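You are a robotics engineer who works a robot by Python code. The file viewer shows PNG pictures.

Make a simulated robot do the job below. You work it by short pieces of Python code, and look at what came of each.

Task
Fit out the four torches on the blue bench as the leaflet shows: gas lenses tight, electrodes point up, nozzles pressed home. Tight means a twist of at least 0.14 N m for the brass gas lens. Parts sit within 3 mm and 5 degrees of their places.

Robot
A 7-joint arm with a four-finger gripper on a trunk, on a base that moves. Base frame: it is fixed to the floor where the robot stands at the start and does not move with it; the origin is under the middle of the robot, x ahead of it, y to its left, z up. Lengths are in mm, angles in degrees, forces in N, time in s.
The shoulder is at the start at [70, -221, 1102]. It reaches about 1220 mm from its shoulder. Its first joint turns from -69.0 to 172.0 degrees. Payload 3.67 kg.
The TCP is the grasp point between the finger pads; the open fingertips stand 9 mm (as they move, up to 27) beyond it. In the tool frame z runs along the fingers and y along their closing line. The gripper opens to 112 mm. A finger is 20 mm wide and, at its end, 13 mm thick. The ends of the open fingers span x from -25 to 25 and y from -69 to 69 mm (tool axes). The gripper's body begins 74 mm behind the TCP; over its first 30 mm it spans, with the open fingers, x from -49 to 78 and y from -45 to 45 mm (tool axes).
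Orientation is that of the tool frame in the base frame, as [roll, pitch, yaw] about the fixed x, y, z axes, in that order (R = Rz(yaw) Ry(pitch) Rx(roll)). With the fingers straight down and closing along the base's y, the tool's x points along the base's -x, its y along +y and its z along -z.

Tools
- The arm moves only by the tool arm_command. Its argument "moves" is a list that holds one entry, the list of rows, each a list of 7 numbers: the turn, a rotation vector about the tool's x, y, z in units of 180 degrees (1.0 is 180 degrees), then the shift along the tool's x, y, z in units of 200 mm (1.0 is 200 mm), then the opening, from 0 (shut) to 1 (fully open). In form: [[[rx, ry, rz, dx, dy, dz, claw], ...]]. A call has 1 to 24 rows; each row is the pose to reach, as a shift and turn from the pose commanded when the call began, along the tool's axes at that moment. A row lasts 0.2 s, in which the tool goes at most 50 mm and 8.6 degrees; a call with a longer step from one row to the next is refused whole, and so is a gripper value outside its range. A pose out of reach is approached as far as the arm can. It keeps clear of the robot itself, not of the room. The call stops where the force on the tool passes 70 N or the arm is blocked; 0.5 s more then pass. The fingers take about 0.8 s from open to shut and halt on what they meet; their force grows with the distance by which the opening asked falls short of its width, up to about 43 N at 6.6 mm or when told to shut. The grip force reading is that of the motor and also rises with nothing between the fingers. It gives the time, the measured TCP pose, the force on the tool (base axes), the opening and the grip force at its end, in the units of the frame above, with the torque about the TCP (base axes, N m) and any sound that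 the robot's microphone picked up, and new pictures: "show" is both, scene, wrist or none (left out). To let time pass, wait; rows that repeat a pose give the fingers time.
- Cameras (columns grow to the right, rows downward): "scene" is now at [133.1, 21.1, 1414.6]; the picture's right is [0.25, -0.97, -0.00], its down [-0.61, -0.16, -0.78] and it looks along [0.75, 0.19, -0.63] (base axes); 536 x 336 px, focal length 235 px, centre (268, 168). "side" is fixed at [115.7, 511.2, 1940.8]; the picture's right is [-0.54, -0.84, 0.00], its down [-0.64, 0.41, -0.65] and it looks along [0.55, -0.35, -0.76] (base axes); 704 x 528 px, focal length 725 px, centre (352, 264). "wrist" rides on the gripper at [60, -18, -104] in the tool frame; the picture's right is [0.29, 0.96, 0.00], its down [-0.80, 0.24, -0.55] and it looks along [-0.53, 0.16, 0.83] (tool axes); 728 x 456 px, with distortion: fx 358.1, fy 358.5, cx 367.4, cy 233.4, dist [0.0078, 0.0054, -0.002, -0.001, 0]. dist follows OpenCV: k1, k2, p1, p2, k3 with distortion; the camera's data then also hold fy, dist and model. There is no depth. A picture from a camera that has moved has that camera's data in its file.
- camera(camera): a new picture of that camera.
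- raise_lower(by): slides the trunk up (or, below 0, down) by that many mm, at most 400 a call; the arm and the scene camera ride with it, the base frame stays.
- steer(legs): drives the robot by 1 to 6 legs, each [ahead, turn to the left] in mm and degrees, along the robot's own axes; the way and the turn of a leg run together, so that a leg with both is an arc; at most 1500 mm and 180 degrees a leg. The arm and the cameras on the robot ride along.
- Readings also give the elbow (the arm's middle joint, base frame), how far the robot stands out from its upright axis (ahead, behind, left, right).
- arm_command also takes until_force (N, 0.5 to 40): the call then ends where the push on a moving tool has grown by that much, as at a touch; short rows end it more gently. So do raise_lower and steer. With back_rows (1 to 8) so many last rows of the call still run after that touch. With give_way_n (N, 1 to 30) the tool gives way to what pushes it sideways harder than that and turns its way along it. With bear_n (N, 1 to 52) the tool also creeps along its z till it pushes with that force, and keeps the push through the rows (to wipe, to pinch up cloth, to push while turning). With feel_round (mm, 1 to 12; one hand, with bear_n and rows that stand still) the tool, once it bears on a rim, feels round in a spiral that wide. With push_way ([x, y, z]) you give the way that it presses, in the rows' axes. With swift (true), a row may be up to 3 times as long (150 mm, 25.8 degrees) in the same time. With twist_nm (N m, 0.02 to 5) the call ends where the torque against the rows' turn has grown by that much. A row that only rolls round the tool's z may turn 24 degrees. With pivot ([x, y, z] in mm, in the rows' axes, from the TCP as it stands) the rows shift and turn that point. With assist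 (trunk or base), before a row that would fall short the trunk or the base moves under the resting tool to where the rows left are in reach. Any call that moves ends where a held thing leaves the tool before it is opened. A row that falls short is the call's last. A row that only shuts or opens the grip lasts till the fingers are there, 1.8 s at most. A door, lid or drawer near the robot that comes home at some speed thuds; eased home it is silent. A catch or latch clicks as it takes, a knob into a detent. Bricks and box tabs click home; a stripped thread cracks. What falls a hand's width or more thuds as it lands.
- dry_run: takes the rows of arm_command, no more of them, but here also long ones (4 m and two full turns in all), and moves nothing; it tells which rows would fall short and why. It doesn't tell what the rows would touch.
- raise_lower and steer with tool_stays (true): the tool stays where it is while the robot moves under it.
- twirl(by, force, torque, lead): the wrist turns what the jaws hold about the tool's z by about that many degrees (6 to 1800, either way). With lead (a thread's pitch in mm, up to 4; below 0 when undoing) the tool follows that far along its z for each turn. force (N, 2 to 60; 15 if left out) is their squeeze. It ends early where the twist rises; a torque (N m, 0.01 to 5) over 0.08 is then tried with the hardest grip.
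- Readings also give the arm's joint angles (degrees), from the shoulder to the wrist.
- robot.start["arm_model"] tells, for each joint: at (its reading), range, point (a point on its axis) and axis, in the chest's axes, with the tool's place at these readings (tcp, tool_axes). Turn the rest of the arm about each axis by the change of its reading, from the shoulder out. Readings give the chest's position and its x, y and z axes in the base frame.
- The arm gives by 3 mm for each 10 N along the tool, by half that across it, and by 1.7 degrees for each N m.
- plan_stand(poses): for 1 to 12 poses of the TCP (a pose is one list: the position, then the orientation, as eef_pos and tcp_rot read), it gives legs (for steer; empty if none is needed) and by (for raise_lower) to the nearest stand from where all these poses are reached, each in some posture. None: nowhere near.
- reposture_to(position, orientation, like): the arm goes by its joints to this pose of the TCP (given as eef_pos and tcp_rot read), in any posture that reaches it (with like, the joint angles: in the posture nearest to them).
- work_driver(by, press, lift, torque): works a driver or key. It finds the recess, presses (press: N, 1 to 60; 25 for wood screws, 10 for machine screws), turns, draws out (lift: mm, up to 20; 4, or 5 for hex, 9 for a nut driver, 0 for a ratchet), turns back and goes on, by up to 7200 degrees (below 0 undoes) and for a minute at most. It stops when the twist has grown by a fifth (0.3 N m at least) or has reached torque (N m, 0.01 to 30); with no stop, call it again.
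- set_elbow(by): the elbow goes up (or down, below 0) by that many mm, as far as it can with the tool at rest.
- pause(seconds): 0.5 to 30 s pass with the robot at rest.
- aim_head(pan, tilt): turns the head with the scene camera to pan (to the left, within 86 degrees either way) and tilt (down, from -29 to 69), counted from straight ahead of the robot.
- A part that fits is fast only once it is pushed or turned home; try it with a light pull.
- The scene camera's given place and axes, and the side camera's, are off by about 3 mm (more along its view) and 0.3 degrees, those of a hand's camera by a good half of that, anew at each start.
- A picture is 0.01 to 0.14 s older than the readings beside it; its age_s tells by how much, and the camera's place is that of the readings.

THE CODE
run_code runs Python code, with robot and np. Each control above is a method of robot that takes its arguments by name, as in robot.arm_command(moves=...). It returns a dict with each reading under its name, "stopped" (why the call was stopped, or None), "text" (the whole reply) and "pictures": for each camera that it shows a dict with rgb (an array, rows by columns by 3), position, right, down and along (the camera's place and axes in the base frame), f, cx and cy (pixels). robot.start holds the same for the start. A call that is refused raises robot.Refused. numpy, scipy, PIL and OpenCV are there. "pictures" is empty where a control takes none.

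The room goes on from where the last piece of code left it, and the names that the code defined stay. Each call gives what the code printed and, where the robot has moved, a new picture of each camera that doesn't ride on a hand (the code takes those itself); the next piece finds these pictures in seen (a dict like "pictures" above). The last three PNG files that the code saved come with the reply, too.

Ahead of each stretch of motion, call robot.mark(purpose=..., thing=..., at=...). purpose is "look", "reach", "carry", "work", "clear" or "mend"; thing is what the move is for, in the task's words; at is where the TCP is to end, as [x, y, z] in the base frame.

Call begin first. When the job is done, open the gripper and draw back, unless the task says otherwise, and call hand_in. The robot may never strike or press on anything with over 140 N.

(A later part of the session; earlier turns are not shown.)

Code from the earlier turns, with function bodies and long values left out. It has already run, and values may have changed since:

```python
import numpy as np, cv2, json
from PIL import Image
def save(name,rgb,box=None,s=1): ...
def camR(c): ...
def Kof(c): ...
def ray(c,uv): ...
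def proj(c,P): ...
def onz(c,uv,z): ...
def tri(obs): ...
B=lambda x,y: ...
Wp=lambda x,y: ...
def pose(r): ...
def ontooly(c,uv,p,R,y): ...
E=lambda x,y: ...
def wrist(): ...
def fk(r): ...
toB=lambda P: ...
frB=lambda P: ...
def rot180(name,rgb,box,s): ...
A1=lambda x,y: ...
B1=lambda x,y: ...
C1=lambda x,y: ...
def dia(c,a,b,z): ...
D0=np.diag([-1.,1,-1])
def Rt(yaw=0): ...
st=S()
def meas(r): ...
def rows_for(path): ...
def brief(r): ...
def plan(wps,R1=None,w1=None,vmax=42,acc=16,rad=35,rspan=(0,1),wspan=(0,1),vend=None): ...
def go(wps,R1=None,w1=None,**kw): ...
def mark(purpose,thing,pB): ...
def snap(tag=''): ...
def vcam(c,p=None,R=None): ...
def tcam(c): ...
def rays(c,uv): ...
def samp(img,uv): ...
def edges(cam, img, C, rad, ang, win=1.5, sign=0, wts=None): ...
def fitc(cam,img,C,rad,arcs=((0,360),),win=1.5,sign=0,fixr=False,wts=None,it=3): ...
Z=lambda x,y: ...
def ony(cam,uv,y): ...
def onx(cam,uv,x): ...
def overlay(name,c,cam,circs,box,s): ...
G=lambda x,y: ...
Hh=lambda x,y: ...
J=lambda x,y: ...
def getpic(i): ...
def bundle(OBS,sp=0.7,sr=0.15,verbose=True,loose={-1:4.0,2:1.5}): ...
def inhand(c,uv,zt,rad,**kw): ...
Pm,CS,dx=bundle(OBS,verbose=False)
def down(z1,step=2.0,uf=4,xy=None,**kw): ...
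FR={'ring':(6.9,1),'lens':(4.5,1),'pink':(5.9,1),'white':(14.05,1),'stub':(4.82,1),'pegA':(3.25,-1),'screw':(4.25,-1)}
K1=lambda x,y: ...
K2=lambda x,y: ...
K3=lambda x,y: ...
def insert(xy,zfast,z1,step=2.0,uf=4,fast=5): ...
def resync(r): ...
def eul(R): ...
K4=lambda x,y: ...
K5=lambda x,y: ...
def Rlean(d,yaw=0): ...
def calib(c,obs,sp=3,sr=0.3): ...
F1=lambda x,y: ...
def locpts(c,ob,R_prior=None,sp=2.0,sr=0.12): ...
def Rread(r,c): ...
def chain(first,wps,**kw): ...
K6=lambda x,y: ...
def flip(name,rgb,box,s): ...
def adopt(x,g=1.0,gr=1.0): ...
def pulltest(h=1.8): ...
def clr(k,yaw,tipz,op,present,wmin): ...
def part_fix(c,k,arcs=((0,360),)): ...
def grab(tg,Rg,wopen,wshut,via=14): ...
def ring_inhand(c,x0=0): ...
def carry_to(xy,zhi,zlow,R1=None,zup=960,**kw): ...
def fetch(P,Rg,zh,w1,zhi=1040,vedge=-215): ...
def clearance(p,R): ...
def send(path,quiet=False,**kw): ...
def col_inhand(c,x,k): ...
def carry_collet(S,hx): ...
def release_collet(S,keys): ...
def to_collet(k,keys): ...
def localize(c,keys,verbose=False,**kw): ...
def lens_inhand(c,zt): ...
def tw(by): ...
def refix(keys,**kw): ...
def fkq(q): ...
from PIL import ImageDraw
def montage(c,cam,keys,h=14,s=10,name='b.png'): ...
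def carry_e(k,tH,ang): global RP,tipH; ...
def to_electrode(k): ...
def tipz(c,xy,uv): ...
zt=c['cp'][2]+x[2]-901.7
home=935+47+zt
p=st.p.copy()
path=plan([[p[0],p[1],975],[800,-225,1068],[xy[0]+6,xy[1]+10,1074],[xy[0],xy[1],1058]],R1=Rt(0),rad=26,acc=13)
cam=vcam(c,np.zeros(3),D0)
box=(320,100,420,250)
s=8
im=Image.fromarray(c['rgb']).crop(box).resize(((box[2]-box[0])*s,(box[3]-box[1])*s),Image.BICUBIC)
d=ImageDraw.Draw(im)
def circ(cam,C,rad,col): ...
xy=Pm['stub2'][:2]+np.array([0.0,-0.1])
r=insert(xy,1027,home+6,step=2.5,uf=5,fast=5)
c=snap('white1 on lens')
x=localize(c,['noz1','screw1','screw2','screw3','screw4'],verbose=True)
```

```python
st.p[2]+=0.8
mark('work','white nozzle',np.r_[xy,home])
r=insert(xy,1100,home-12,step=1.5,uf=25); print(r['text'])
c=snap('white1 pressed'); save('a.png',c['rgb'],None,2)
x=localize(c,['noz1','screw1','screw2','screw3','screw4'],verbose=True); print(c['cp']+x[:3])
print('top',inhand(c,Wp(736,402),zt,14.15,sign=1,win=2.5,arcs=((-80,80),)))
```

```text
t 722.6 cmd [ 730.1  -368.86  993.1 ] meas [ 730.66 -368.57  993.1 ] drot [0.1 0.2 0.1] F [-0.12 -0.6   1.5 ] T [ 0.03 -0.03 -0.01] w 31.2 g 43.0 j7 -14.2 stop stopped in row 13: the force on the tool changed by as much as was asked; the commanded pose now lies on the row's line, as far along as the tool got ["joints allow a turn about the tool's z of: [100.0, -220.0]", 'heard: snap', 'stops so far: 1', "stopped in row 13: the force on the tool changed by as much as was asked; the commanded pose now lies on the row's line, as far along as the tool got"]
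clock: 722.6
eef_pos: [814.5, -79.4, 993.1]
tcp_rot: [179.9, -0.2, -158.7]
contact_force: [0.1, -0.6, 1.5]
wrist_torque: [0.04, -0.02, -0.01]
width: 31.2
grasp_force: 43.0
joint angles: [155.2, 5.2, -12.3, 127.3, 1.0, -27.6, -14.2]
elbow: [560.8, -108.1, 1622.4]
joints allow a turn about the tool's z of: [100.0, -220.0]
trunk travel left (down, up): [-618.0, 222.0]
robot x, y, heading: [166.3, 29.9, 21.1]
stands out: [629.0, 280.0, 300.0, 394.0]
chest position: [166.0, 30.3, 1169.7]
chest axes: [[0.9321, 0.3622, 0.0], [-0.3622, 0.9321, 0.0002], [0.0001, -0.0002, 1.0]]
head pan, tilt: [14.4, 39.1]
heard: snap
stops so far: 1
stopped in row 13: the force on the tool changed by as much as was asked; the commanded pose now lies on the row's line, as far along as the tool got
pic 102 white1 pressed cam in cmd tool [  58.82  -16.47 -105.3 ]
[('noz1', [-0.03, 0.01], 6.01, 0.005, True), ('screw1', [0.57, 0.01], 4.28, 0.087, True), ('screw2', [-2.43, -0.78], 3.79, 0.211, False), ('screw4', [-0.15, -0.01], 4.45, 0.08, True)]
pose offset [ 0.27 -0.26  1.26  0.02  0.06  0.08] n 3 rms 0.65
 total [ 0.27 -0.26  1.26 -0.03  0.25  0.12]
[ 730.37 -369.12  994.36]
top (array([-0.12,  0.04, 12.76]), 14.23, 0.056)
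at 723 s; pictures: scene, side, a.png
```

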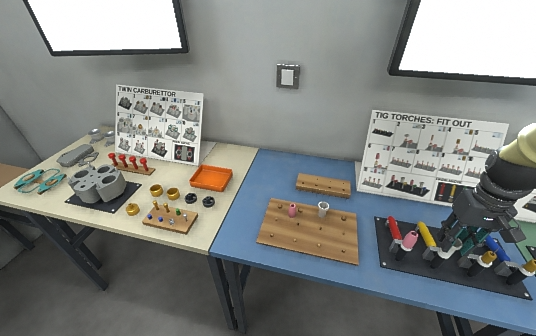

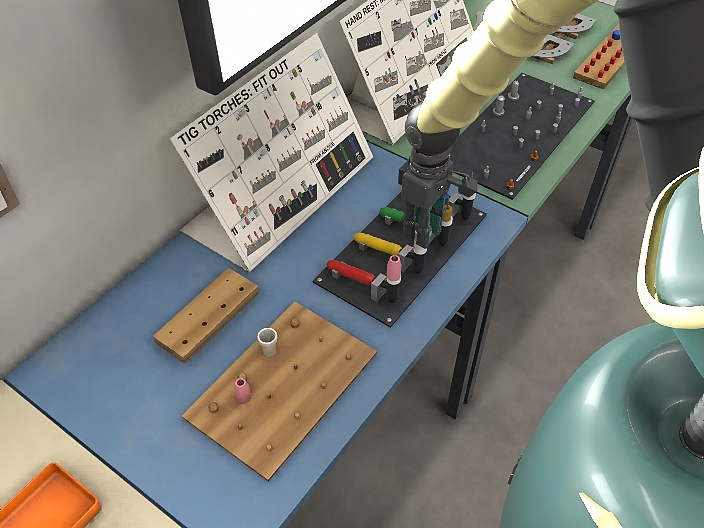

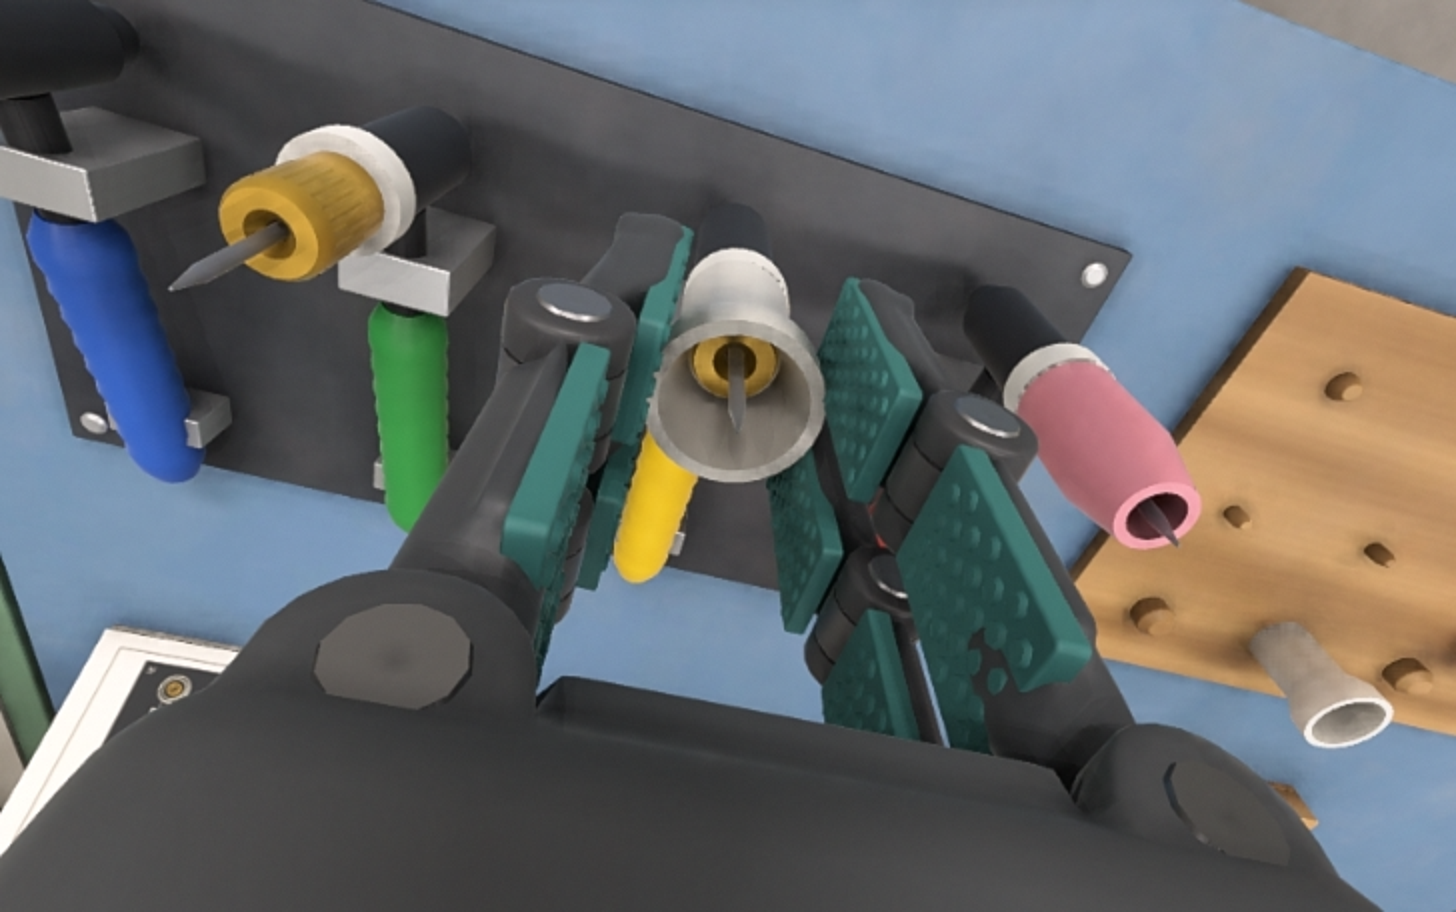

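```python
mark('work','white nozzle',st.p+[0,0,2])
r=pulltest(2.2)
c=snap('white1 pulled')
x=localize(c,['noz1','screw1','screw2','screw3','screw4'],verbose=False); print(c['cp']+x[:3])
print('top',inhand(c,Wp(736,402),zt,14.15,sign=1,win=2.5,arcs=((-80,80),)))
save('a.png',c['rgb'],(290,80,450,260),5)
```

```text
t 723.3 cmd [ 730.1  -368.86  995.3 ] meas [ 730.48 -368.5   993.2 ] drot [-0.1 -0.   0.2] F [ 4.48 -0.88 -4.2 ] T [ 0.01 -0.12 -0.01] w 31.2 g 43.0 j7 -14.2 stop None ['mean force: [2.81, 0.04, -4.34]', "joints allow a turn about the tool's z of: [100.0, -220.0]", 'stops so far: 1']
pic 103 white1 pulled cam in cmd tool [  59.66  -16.14 -104.  ]
pose offset [ 0.01 -0.46 -0.66  0.04  0.07  0.05] n 3 rms 0.47
 total [ 0.01 -0.46 -0.66 -0.1   0.1   0.16]
[ 730.11 -369.32  994.64]
top (array([-0.1 ,  0.04, 12.76]), 14.24, 0.013)
at 723 s; pictures: scene, side, a.png
```

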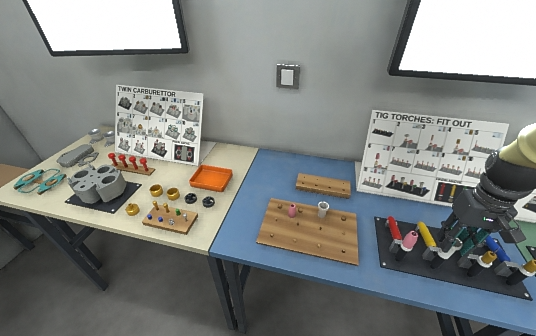

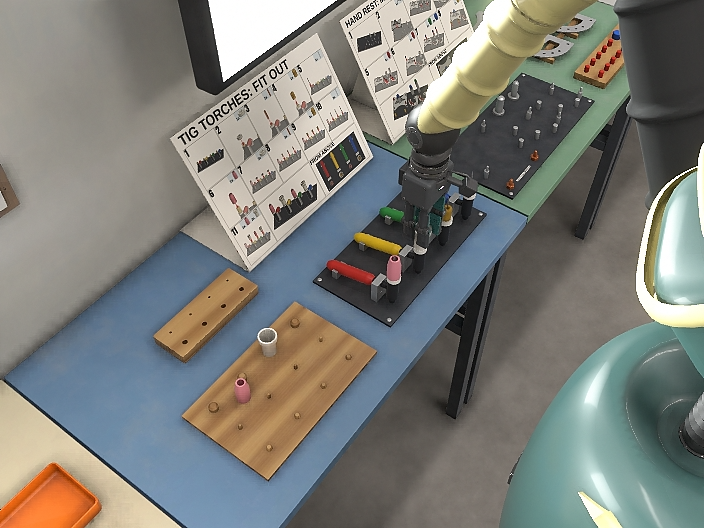

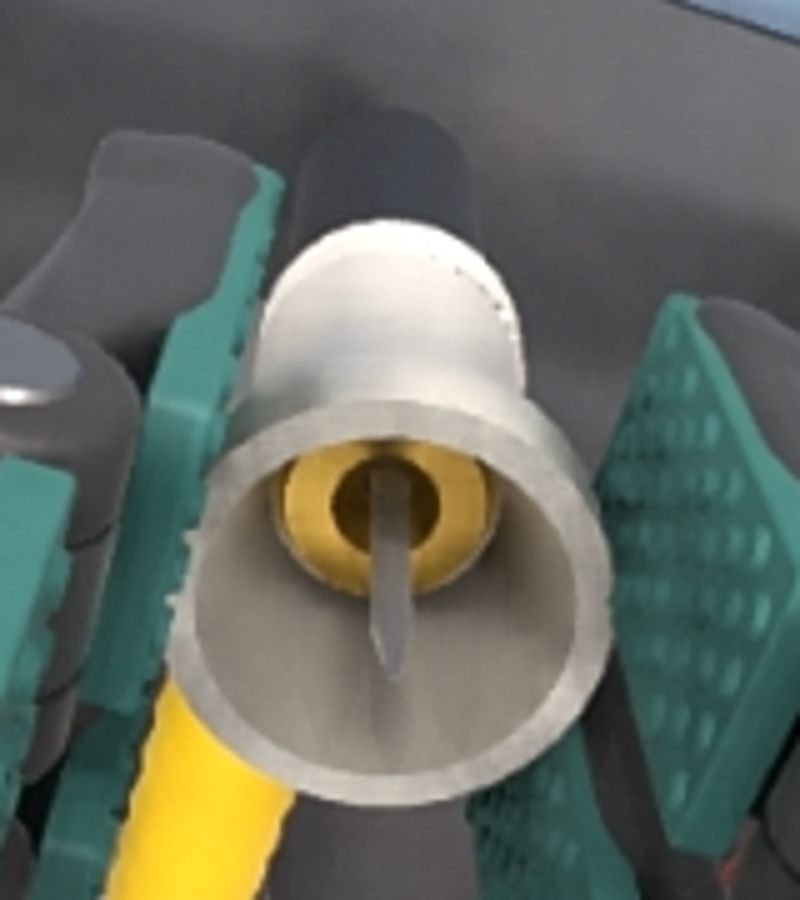

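```python
mark('clear','white nozzle',[xy[0],xy[1],1045])
r=send([(st.p,st.R,44)])
c=snap('white1 released')
Pm['wn2']=np.r_[Pm['stub2'][:2],982.0]; FR['wn']=(14.22,1)
x=localize(c,['noz1','screw1','screw4'],verbose=True)
print(fitc(c['fit'],c['rgb'],Pm['wn2'],14.22,sign=1)[:3])
st.p=st.p+0.8*x[:3]
Pk=Pm['pink2']
for yaw in (-45,-25,0):
    p=st.p.copy()
    path=plan([[p[0],p[1],1048],[775,-200,1040],[Pk[0],Pk[1],1000],[Pk[0],Pk[1],944]],R1=Rt(yaw),w1=36,rad=24,acc=14,rspan=(0.2,0.85),wspan=(0.15,0.6))
    d=robot.dry_run(moves=[rows_for(path+[(np.r_[Pk[:2],z],Rt(yaw),34) for z in (920,897)])]); print(yaw,len(path),d['text'])
print([np.round(p_).tolist() for p_,R_,w_ in path])
```

```text
t 724.8 cmd [ 730.1  -368.86  995.3 ] meas [ 730.48 -369.04  994.7 ] drot [-0.1 -0.   0.2] F [-0.22 -0.56  1.1 ] T [-0.01 -0.01 -0.02] w 43.5 g 0.1 j7 -14.1 stop None ['mean force: [0.51, -0.59, -0.32]', "joints allow a turn about the tool's z of: [100.0, -220.0]", 'stops so far: 1']
pic 104 white1 released cam in cmd tool [  59.31  -15.53 -103.1 ]
[('noz1', [-0.02, 0.01], 6.0, 0.002, True), ('screw1', [0.27, -0.07], 4.18, 0.093, True), ('screw4', [-0.09, -0.03], 4.41, 0.081, True)]
pose offset [-0.06  0.52 -0.76  0.03  0.05  0.07] n 3 rms 0.4
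 total [-0.06  0.52 -0.76 -0.16  0.06  0.17]
(array([ 730.05, -369.27,  982.  ]), 14.21, 0.001)
-45 15 every row is in reach
-25 15 every row is in reach
0 15 every row is in reach
[[730.0, -368.0, 1009.0], [731.0, -366.0, 1036.0], [740.0, -331.0, 1046.0], [751.0, -290.0, 1044.0], [762.0, -250.0, 1042.0], [772.0, -210.0, 1040.0], [780.0, -170.0, 1035.0], [788.0, -130.0, 1028.0], [795.0, -89.0, 1021.0], [802.0, -49.0, 1015.0], [809.0, -9.0, 1008.0], [816.0, 28.0, 999.0], [818.0, 38.0, 973.0], [818.0, 38.0, 954.0], [818.0, 38.0, 944.0]]
at 725 s; pictures: scene, side
```

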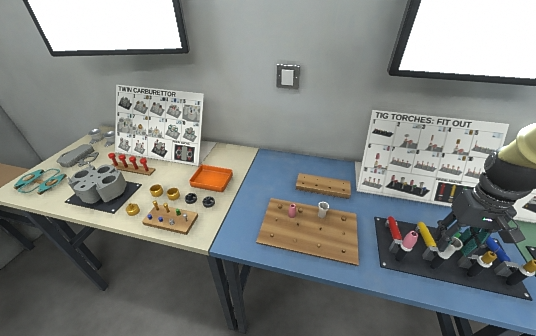

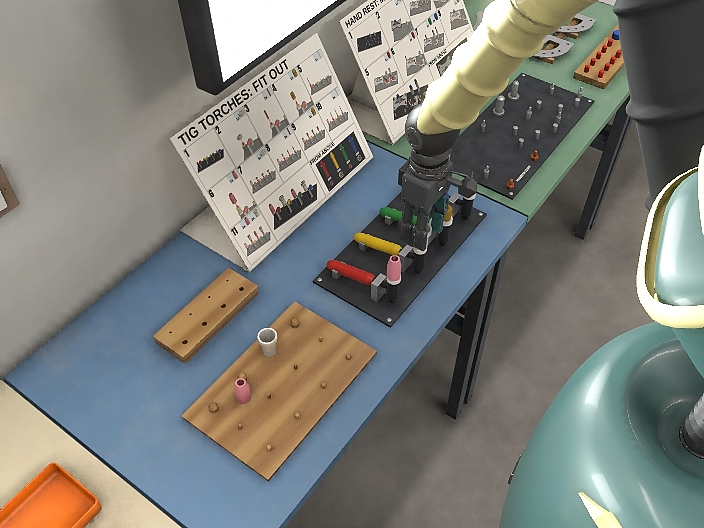

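```python
Pm['wn2']=np.array([730.05,-369.2,982.0])
tg=np.r_[Pk[:2],897.0]
mark('reach','pink nozzle',tg)
p=st.p.copy()
path=plan([[p[0],p[1],1050],[775,-200,1042],[Pk[0],Pk[1],1000],[Pk[0],Pk[1],944]],R1=Rt(-45),w1=36,rad=24,acc=14,rspan=(0.2,0.85),wspan=(0.2,0.6))
r=send(path); print(r['joint angles'])
c=snap('hover pink2'); save('a.png',c['rgb'],None,2)
x=localize(c,['white2','pink2','pegA1','pegA2','pegA3','pegA4','colh1','colh2','colh3','colh4','screw2'],verbose=True)
```

```text
t 728.3 cmd [817.93  38.1  944.  ] meas [818.38  39.53 945.2 ] drot [0.07 0.35 0.  ] F [ 0.09  0.5  -0.8 ] T [-0.02 -0.02  0.02] w 35.5 g 0.1 j7 75.8 stop None ["joints allow a turn about the tool's z of: [0.0, -300.0]", 'stops so far: 1']
[142.7, -14.3, 22.8, 107.4, -5.1, -33.5, 75.8]
pic 105 hover pink2 cam in cmd tool [  60.6   -15.26 -105.6 ]
[('white2', [1.29, -0.13], 13.96, 0.305, False), ('pink2', [0.06, -0.1], 6.05, 0.003, True), ('pegA2', [-0.03, 0.03], 3.25, 0.076, True), ('colh1', [0.5, -0.06], 3.98, 0.245, False), ('colh2', [-0.98, 1.29], 4.56, 0.442, False), ('colh3', [-0.05, 0.38], 4.42, 0.106, True), ('colh4', [-0.62, 0.19], 4.22, 0.256, False), ('screw2', [1.37, -0.85], 3.78, 0.179, True)]
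pose offset [-0.12  0.85  1.25 -0.08 -0.1  -0.13] n 4 rms 0.98
 total [-0.12  0.85  1.25 -0.04  0.25 -0.13]
at 728 s; pictures: scene, side, a.png
```

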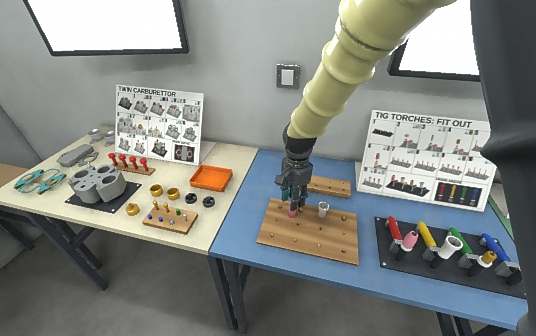

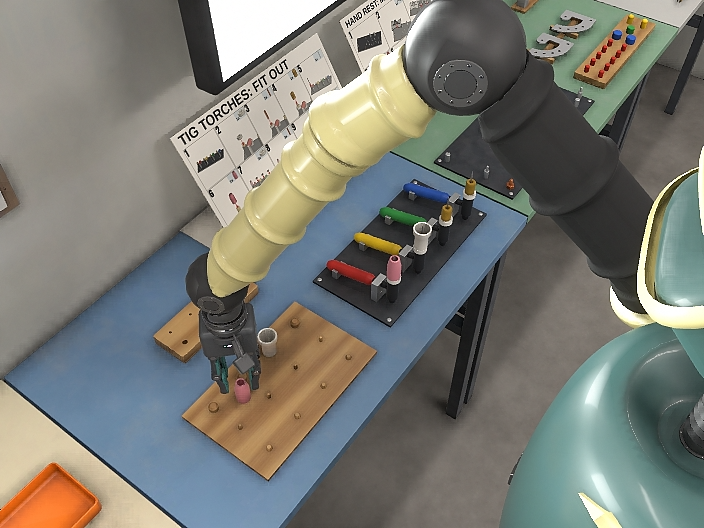

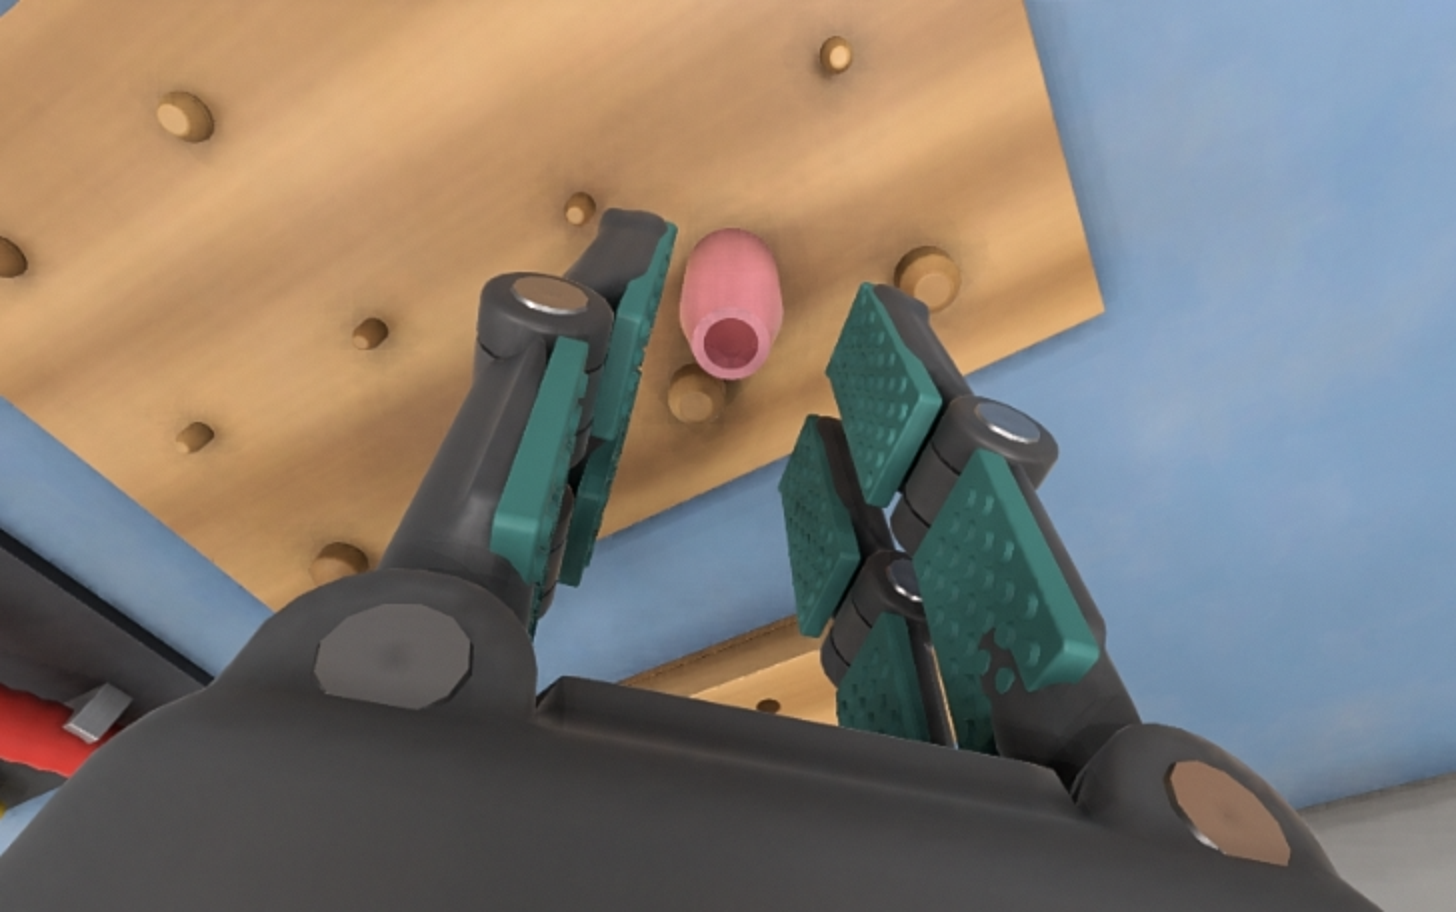

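```python
cam=c['fit']
for nm,uv in [('bigR',(932,287)),('bigC',(690,403)),('small',(576,213)),('small2',(834,56))]:
    P_=onz(cam,Wp(*uv),864.5); print(nm,P_,'in tool',(Rt(-45).T@(P_-tg)).round(1))
```

```text
bigR [843.91  84.58 864.5 ] in tool [14.5 51.2 32.5]
bigC [843.31  10.32 864.5 ] in tool [-37.6  -1.7  32.5]
small [783.34  12.47 864.5 ] in tool [  6.3 -42.6  32.5]
small2 [782.95  83.26 864.5 ] in tool [56.7  7.2 32.5]
at 728 s; pictures: none, as the robot has not moved
```

```python
st.p=st.p+x[:3]*0.85
tg=np.r_[Pk[:2],896.0]
mark('reach','pink nozzle',tg)
r=grab(tg,Rt(-45),34,0,via=18)
c=snap('pink2 gripped'); save('a.png',c['rgb'],None,2)
x=localize(c,['pegA1','pegA2','pegA3','pegA4','colh3','colh4','pink2'],verbose=True); print(c['cp']+x[:3])
```

```text
t 730.2 cmd [817.93  38.1  896.  ] meas [819.24  37.05 895.3 ] drot [0.21 0.21 0.1 ] F [ 0.51 -0.63  0.4 ] T [-0.04  0.01 -0.03] w 22.3 g 42.5 j7 76.4 stop None ["joints allow a turn about the tool's z of: [0.0, -300.0]", 'stops so far: 1']
pic 106 pink2 gripped cam in cmd tool [  61.37  -16.47 -104.  ]
[('colh3', [-0.87, 1.35], 5.31, 0.218, False), ('colh4', [0.18, -1.01], 5.33, 0.298, False), ('pink2', [0.0, -0.0], 6.05, 0.003, True)]
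pose offset [-0.5   0.43 -0.43 -0.   -0.    0.  ] n 1 rms 0.14
 total [-0.5   0.43 -0.43  0.08  0.18  0.06]
[817.43  38.53 895.57]
at 730 s; pictures: scene, side, a.png
```

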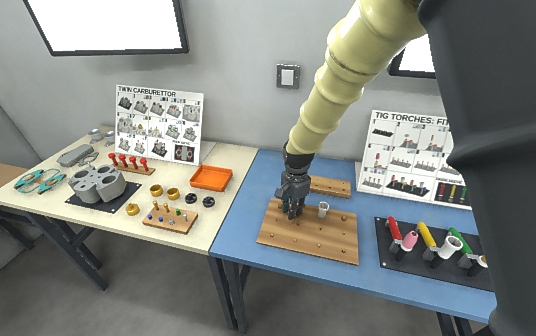

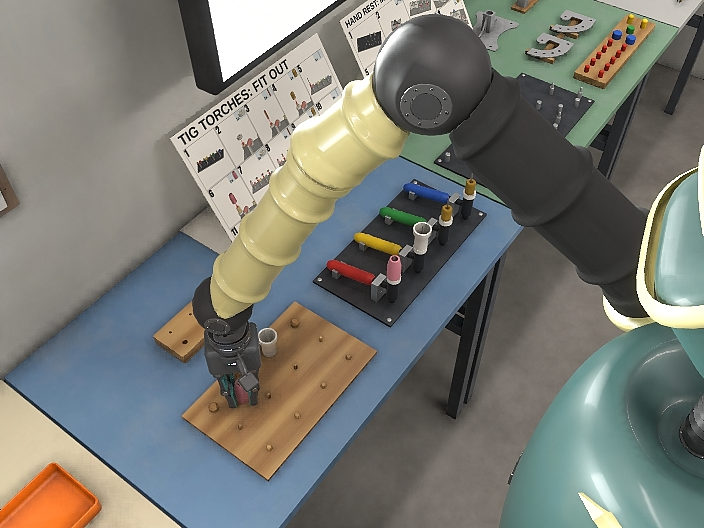

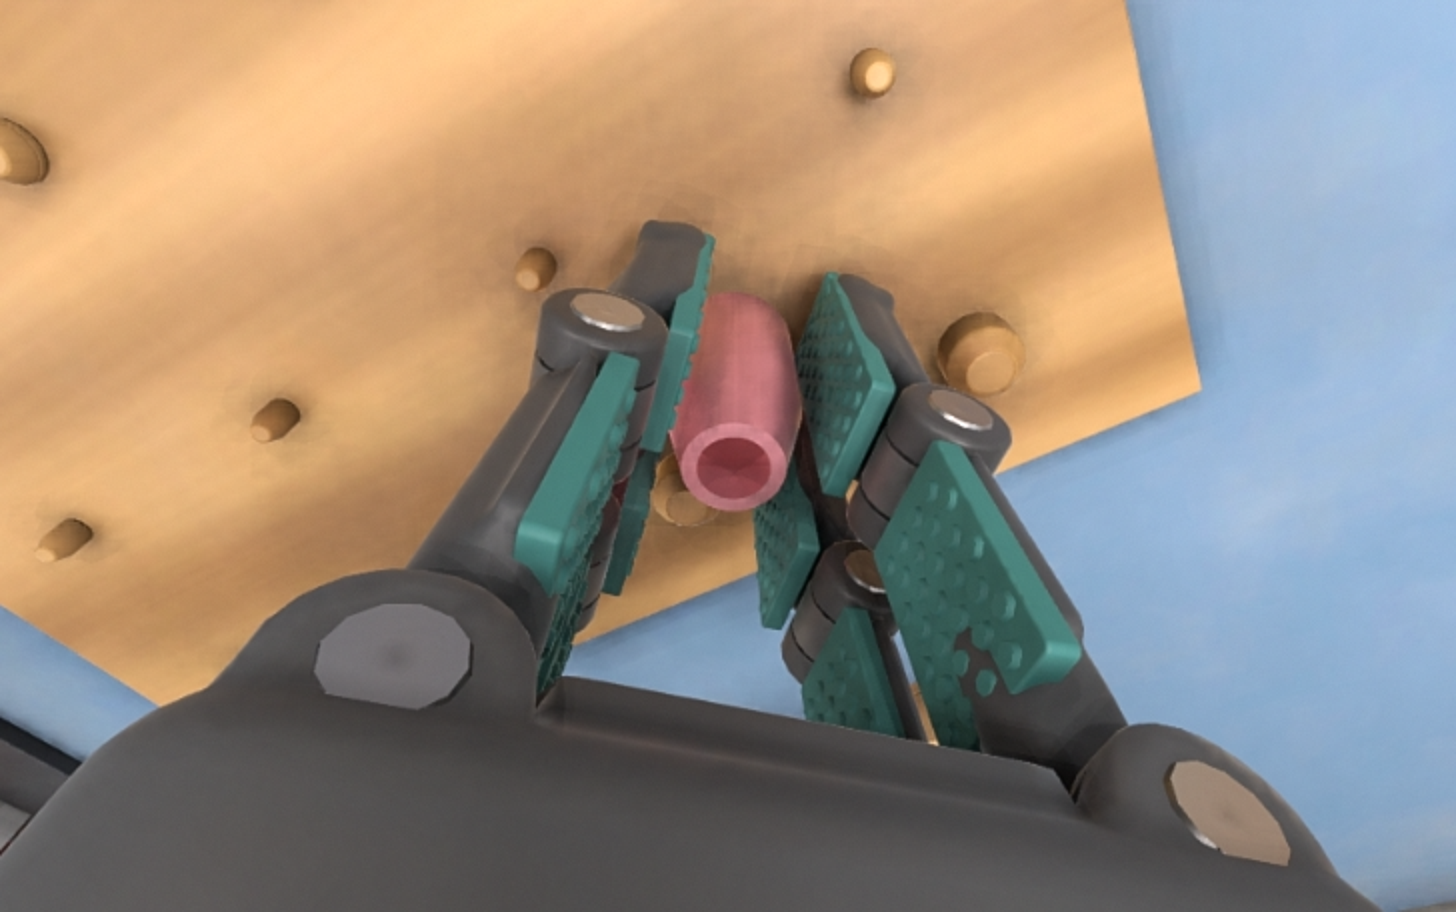

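```python
zt=c['cp'][2]+x[2]-902.8; print('top at tool z',zt, inhand(c,Wp(733,467),zt,6.05,sign=1))
xy=Pm['stub3'][:2]+np.array([-0.4,0]); home=982.3+zt
mark('carry','pink nozzle',np.r_[xy,home])
p=st.p.copy()
path=plan([[p[0],p[1],965],[790,-200,1050],[xy[0]+6,xy[1]+14,1056],[xy[0],xy[1],1040]],R1=Rt(0),rad=26,acc=13,rspan=(0.12,0.7))
print([np.round(p_).tolist() for p_,R_,w_ in path])
r=send(path); print(r['joint angles'])
c=snap('pink2 over green'); save('a.png',c['rgb'],None,2)
x=localize(c,['noz1','wn2','screw1','screw2','screw3','screw4'],verbose=True)
print('top',inhand(c,Wp(733,467),zt,6.05,sign=1))
```

```text
top at tool z -7.227862365284977 (array([-0.61,  0.03, -7.23]), 6.05, 0.007)
[[818.0, 38.0, 909.0], [818.0, 38.0, 935.0], [816.0, 23.0, 969.0], [812.0, -15.0, 984.0], [807.0, -54.0, 998.0], [802.0, -94.0, 1012.0], [798.0, -133.0, 1026.0], [793.0, -172.0, 1040.0], [787.0, -212.0, 1050.0], [778.0, -253.0, 1051.0], [769.0, -294.0, 1052.0], [760.0, -335.0, 1053.0], [751.0, -376.0, 1054.0], [743.0, -411.0, 1055.0], [737.0, -438.0, 1054.0], [732.0, -453.0, 1047.0], [730.0, -459.0, 1040.0]]
t 734.2 cmd [ 730.  -458.9 1040. ] meas [ 728.02 -460.   1038.2 ] drot [0.2 0.1 0.1] F [0.38 1.25 0.2 ] T [ 0.03 -0.01  0.02] w 22.3 g 43.1 j7 17.0 stop None ["joints allow a turn about the tool's z of: [230.0, -210.0]", 'stops so far: 1']
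[165.5, 33.4, -7.3, 122.9, -44.1, -45.3, 17.0]
pic 107 pink2 over green cam in cmd tool [  58.45  -17.28 -102.4 ]
[('noz1', [-0.03, -0.08], 5.96, 0.079, True), ('wn2', [-0.0, 0.12], 14.12, 0.005, True), ('screw1', [0.46, 0.11], 4.38, 0.083, True), ('screw2', [0.46, 0.29], 4.49, 0.27, False), ('screw3', [0.04, -0.31], 3.74, 0.155, True), ('screw4', [-0.18, 0.13], 4.37, 0.082, True)]
pose offset [-0.18 -1.86 -1.65  0.24  0.02  0.09] n 5 rms 0.86
 total [-0.18 -1.86 -1.65  0.35  0.13  0.13]
top (array([-0.67,  0.08, -7.23]), 6.05, 0.002)
at 734 s; pictures: scene, side, a.png
```

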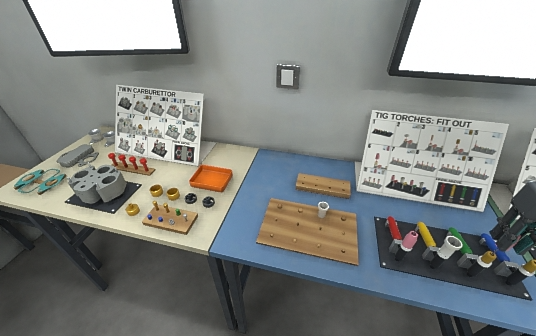

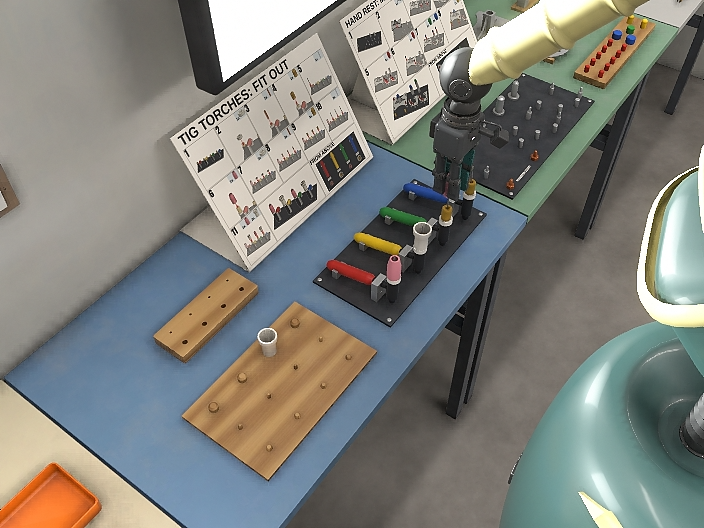

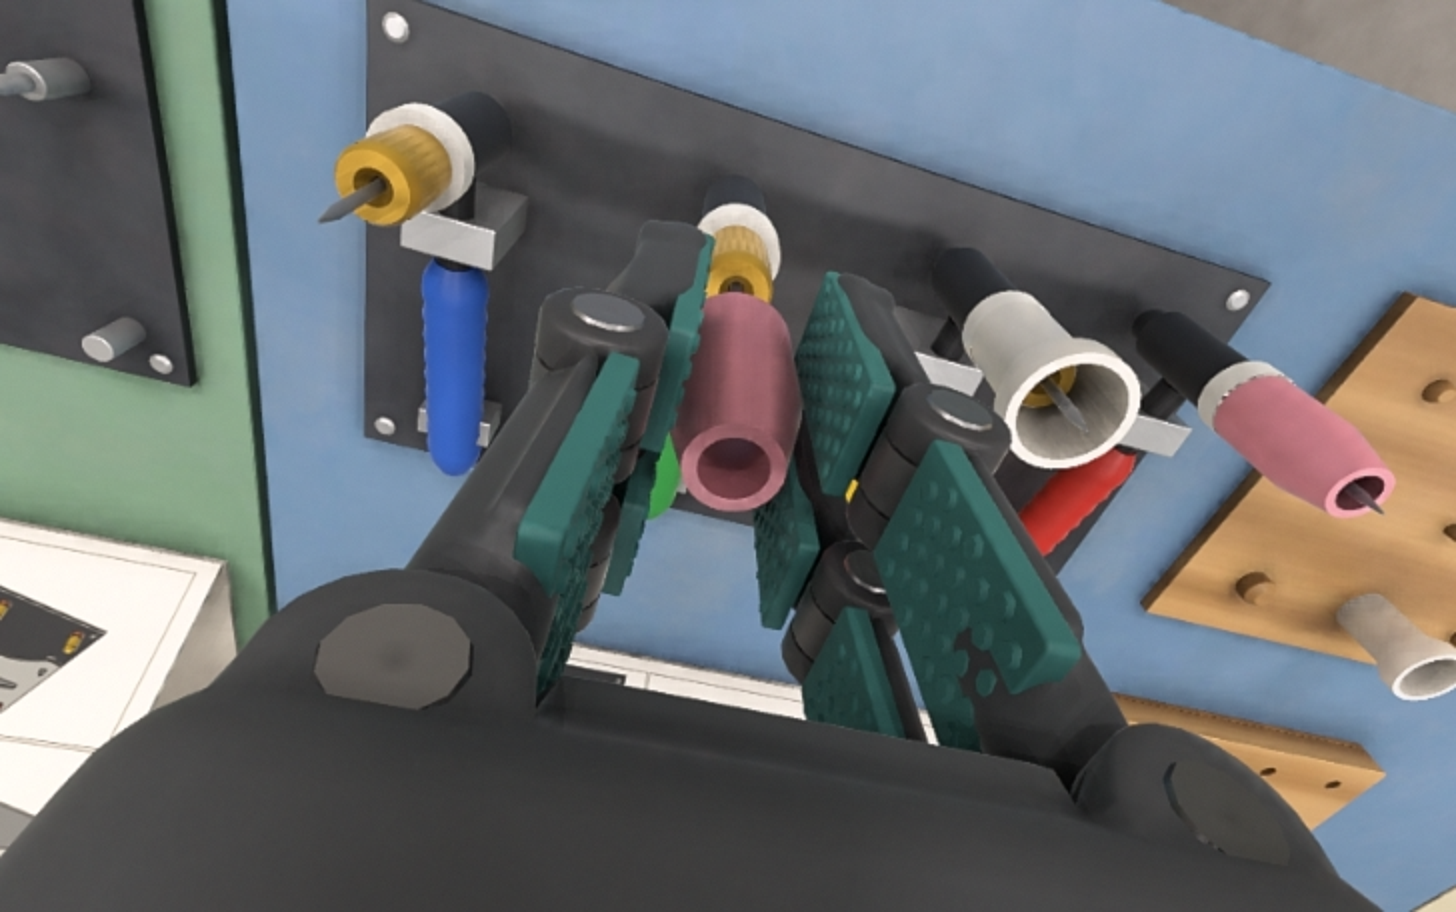

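```python
st.p=st.p+x[:3]*np.array([0.8,0.8,0.85])
mark('carry','pink nozzle',np.r_[xy,home])
r=insert(xy,1009,home+7,step=2.5,uf=5,fast=5)
c=snap('pink2 on lens'); save('a.png',c['rgb'],None,2)
x=localize(c,['noz1','wn2','screw1','screw2','screw3','screw4'],verbose=True); print(c['cp']+x[:3])
print('top',inhand(c,Wp(733,467),zt,6.05,sign=1))
```

```text
t 738.2 cmd [ 730.   -458.9   982.07] meas [ 730.57 -458.95  982.9 ] drot [0.2 0.  0.1] F [-0.41  0.05 -0.1 ] T [0.04 0.02 0.03] w 22.3 g 42.4 j7 18.9 stop None ["joints allow a turn about the tool's z of: [240.0, -210.0]", 'stops so far: 1']
pic 108 pink2 on lens cam in cmd tool [  60.67  -16.09 -103.83]
[('wn2', [-0.02, 0.03], 14.19, 0.066, True), ('screw1', [0.58, 0.35], 4.36, 0.078, True), ('screw2', [-1.25, -0.25], 4.86, 0.273, False), ('screw3', [0.12, -0.15], 3.81, 0.148, True), ('screw4', [-0.29, 0.13], 4.4, 0.077, True)]
pose offset [-0.14 -0.21  0.61  0.12  0.06  0.08] n 4 rms 0.77
 total [-0.14 -0.21  0.61  0.21  0.09  0.12]
[ 729.86 -459.11  982.69]
top (array([-0.67,  0.06, -7.23]), 6.05, 0.002)
at 738 s; pictures: scene, side, a.png
```

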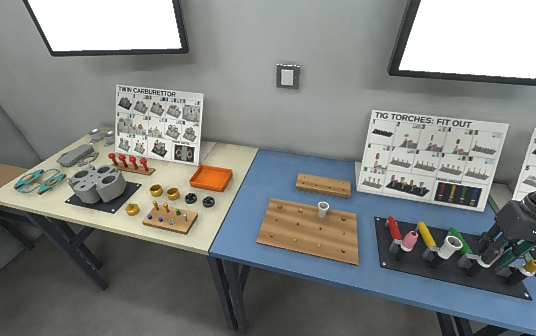

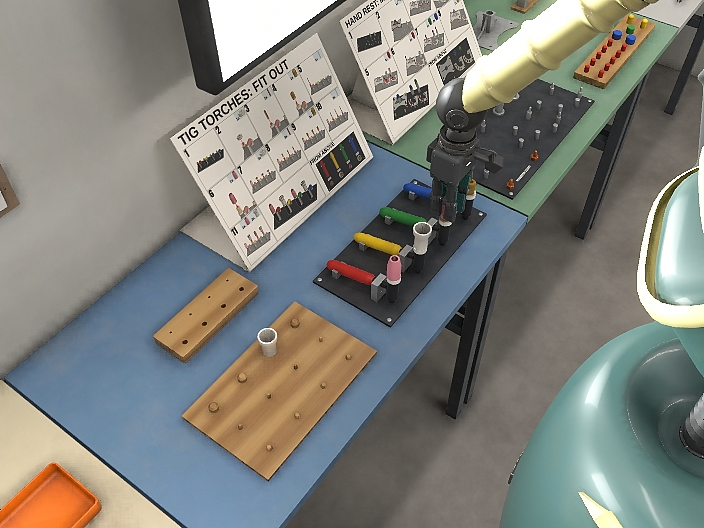

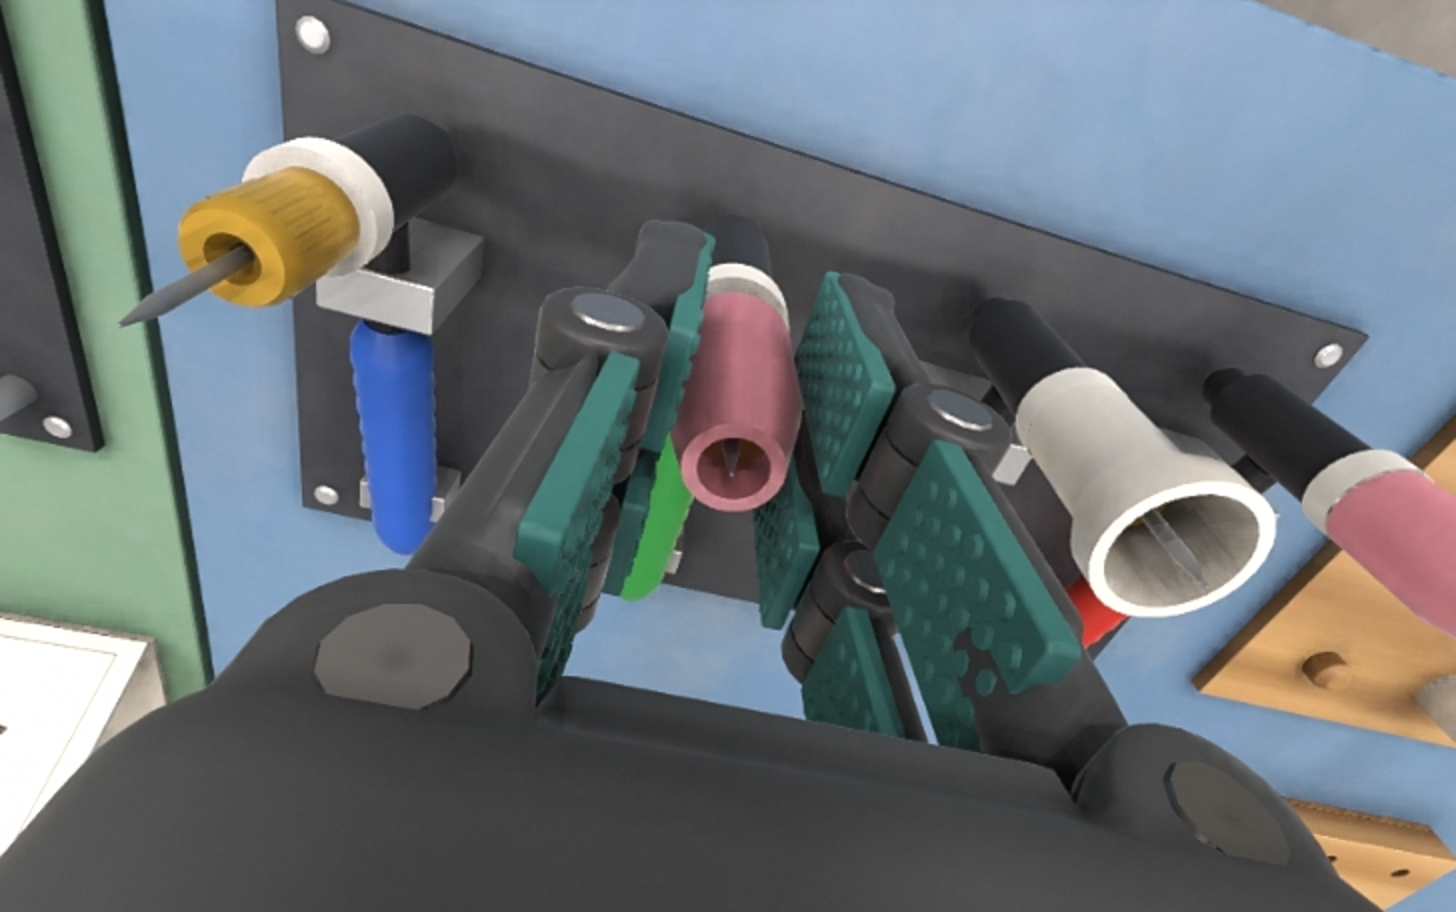

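```python
st.p[2]+=0.5
mark('work','pink nozzle',np.r_[xy,home])
r=insert(xy,1100,home-12,step=1.5,uf=25)
snapped='snap' in r['text']
c=snap('pink2 pressed'); save('a.png',c['rgb'],None,2)
x=localize(c,['wn2','screw1','screw3','screw4'],verbose=False); print(c['cp']+x[:3])
print('top',inhand(c,Wp(733,467),zt,6.05,sign=1))
if snapped:
    mark('work','pink nozzle',st.p+[0,0,2])
    r=pulltest(2.0)
    c=snap('pink2 pulled'); save('b.png',c['rgb'],(290,80,450,280),5)
    x=localize(c,['wn2','screw1','screw3','screw4'],verbose=False); print(c['cp']+x[:3])
    print('top',inhand(c,Wp(733,467),zt,6.05,sign=1))
```

```text
t 741.5 cmd [ 730.  -458.9  975. ] meas [ 730.28 -459.7   975.  ] drot [0.3 0.1 0.1] F [-1.66  0.43  1.9 ] T [-0.02  0.03 -0.01] w 22.3 g 43.1 j7 19.2 stop stopped in row 13: the force on the tool changed by as much as was asked; the commanded pose now lies on the row's line, as far along as the tool got ["joints allow a turn about the tool's z of: [240.0, -210.0]", 'heard: snap', 'stops so far: 1', "stopped in row 13: the force on the tool changed by as much as was asked; the commanded pose now lies on the row's line, as far along as the tool got"]
pic 109 pink2 pressed cam in cmd tool [  59.15  -15.5  -103.9 ]
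pose offset [ 0.13 -0.72 -0.35  0.15  0.1   0.12] n 3 rms 0.77
 total [ 0.13 -0.72 -0.35  0.27  0.19  0.18]
[ 730.13 -459.62  974.65]
top (array([-0.68,  0.05, -7.23]), 6.05, 0.003)
t 742.2 cmd [ 730.  -458.9  977. ] meas [ 730.28 -459.7   975.  ] drot [0.3 0.1 0.1] F [ 0.83  0.21 -2.8 ] T [-0.01 -0.03  0.03] w 22.3 g 43.1 j7 19.3 stop None ['mean force: [0.36, -0.83, -2.42]', "joints allow a turn about the tool's z of: [240.0, -210.0]", 'stops so far: 1']
pic 110 pink2 pulled cam in cmd tool [  59.25  -15.46 -101.9 ]
pose offset [ 0.19 -0.4  -2.6   0.12  0.04  0.08] n 4 rms 0.84
 total [ 0.19 -0.4  -2.6   0.24  0.13  0.13]
[ 730.19 -459.3   974.4 ]
top (array([-0.68,  0.05, -7.23]), 6.05, 0.003)
at 742 s; pictures: scene, side, a.png, b.png
```

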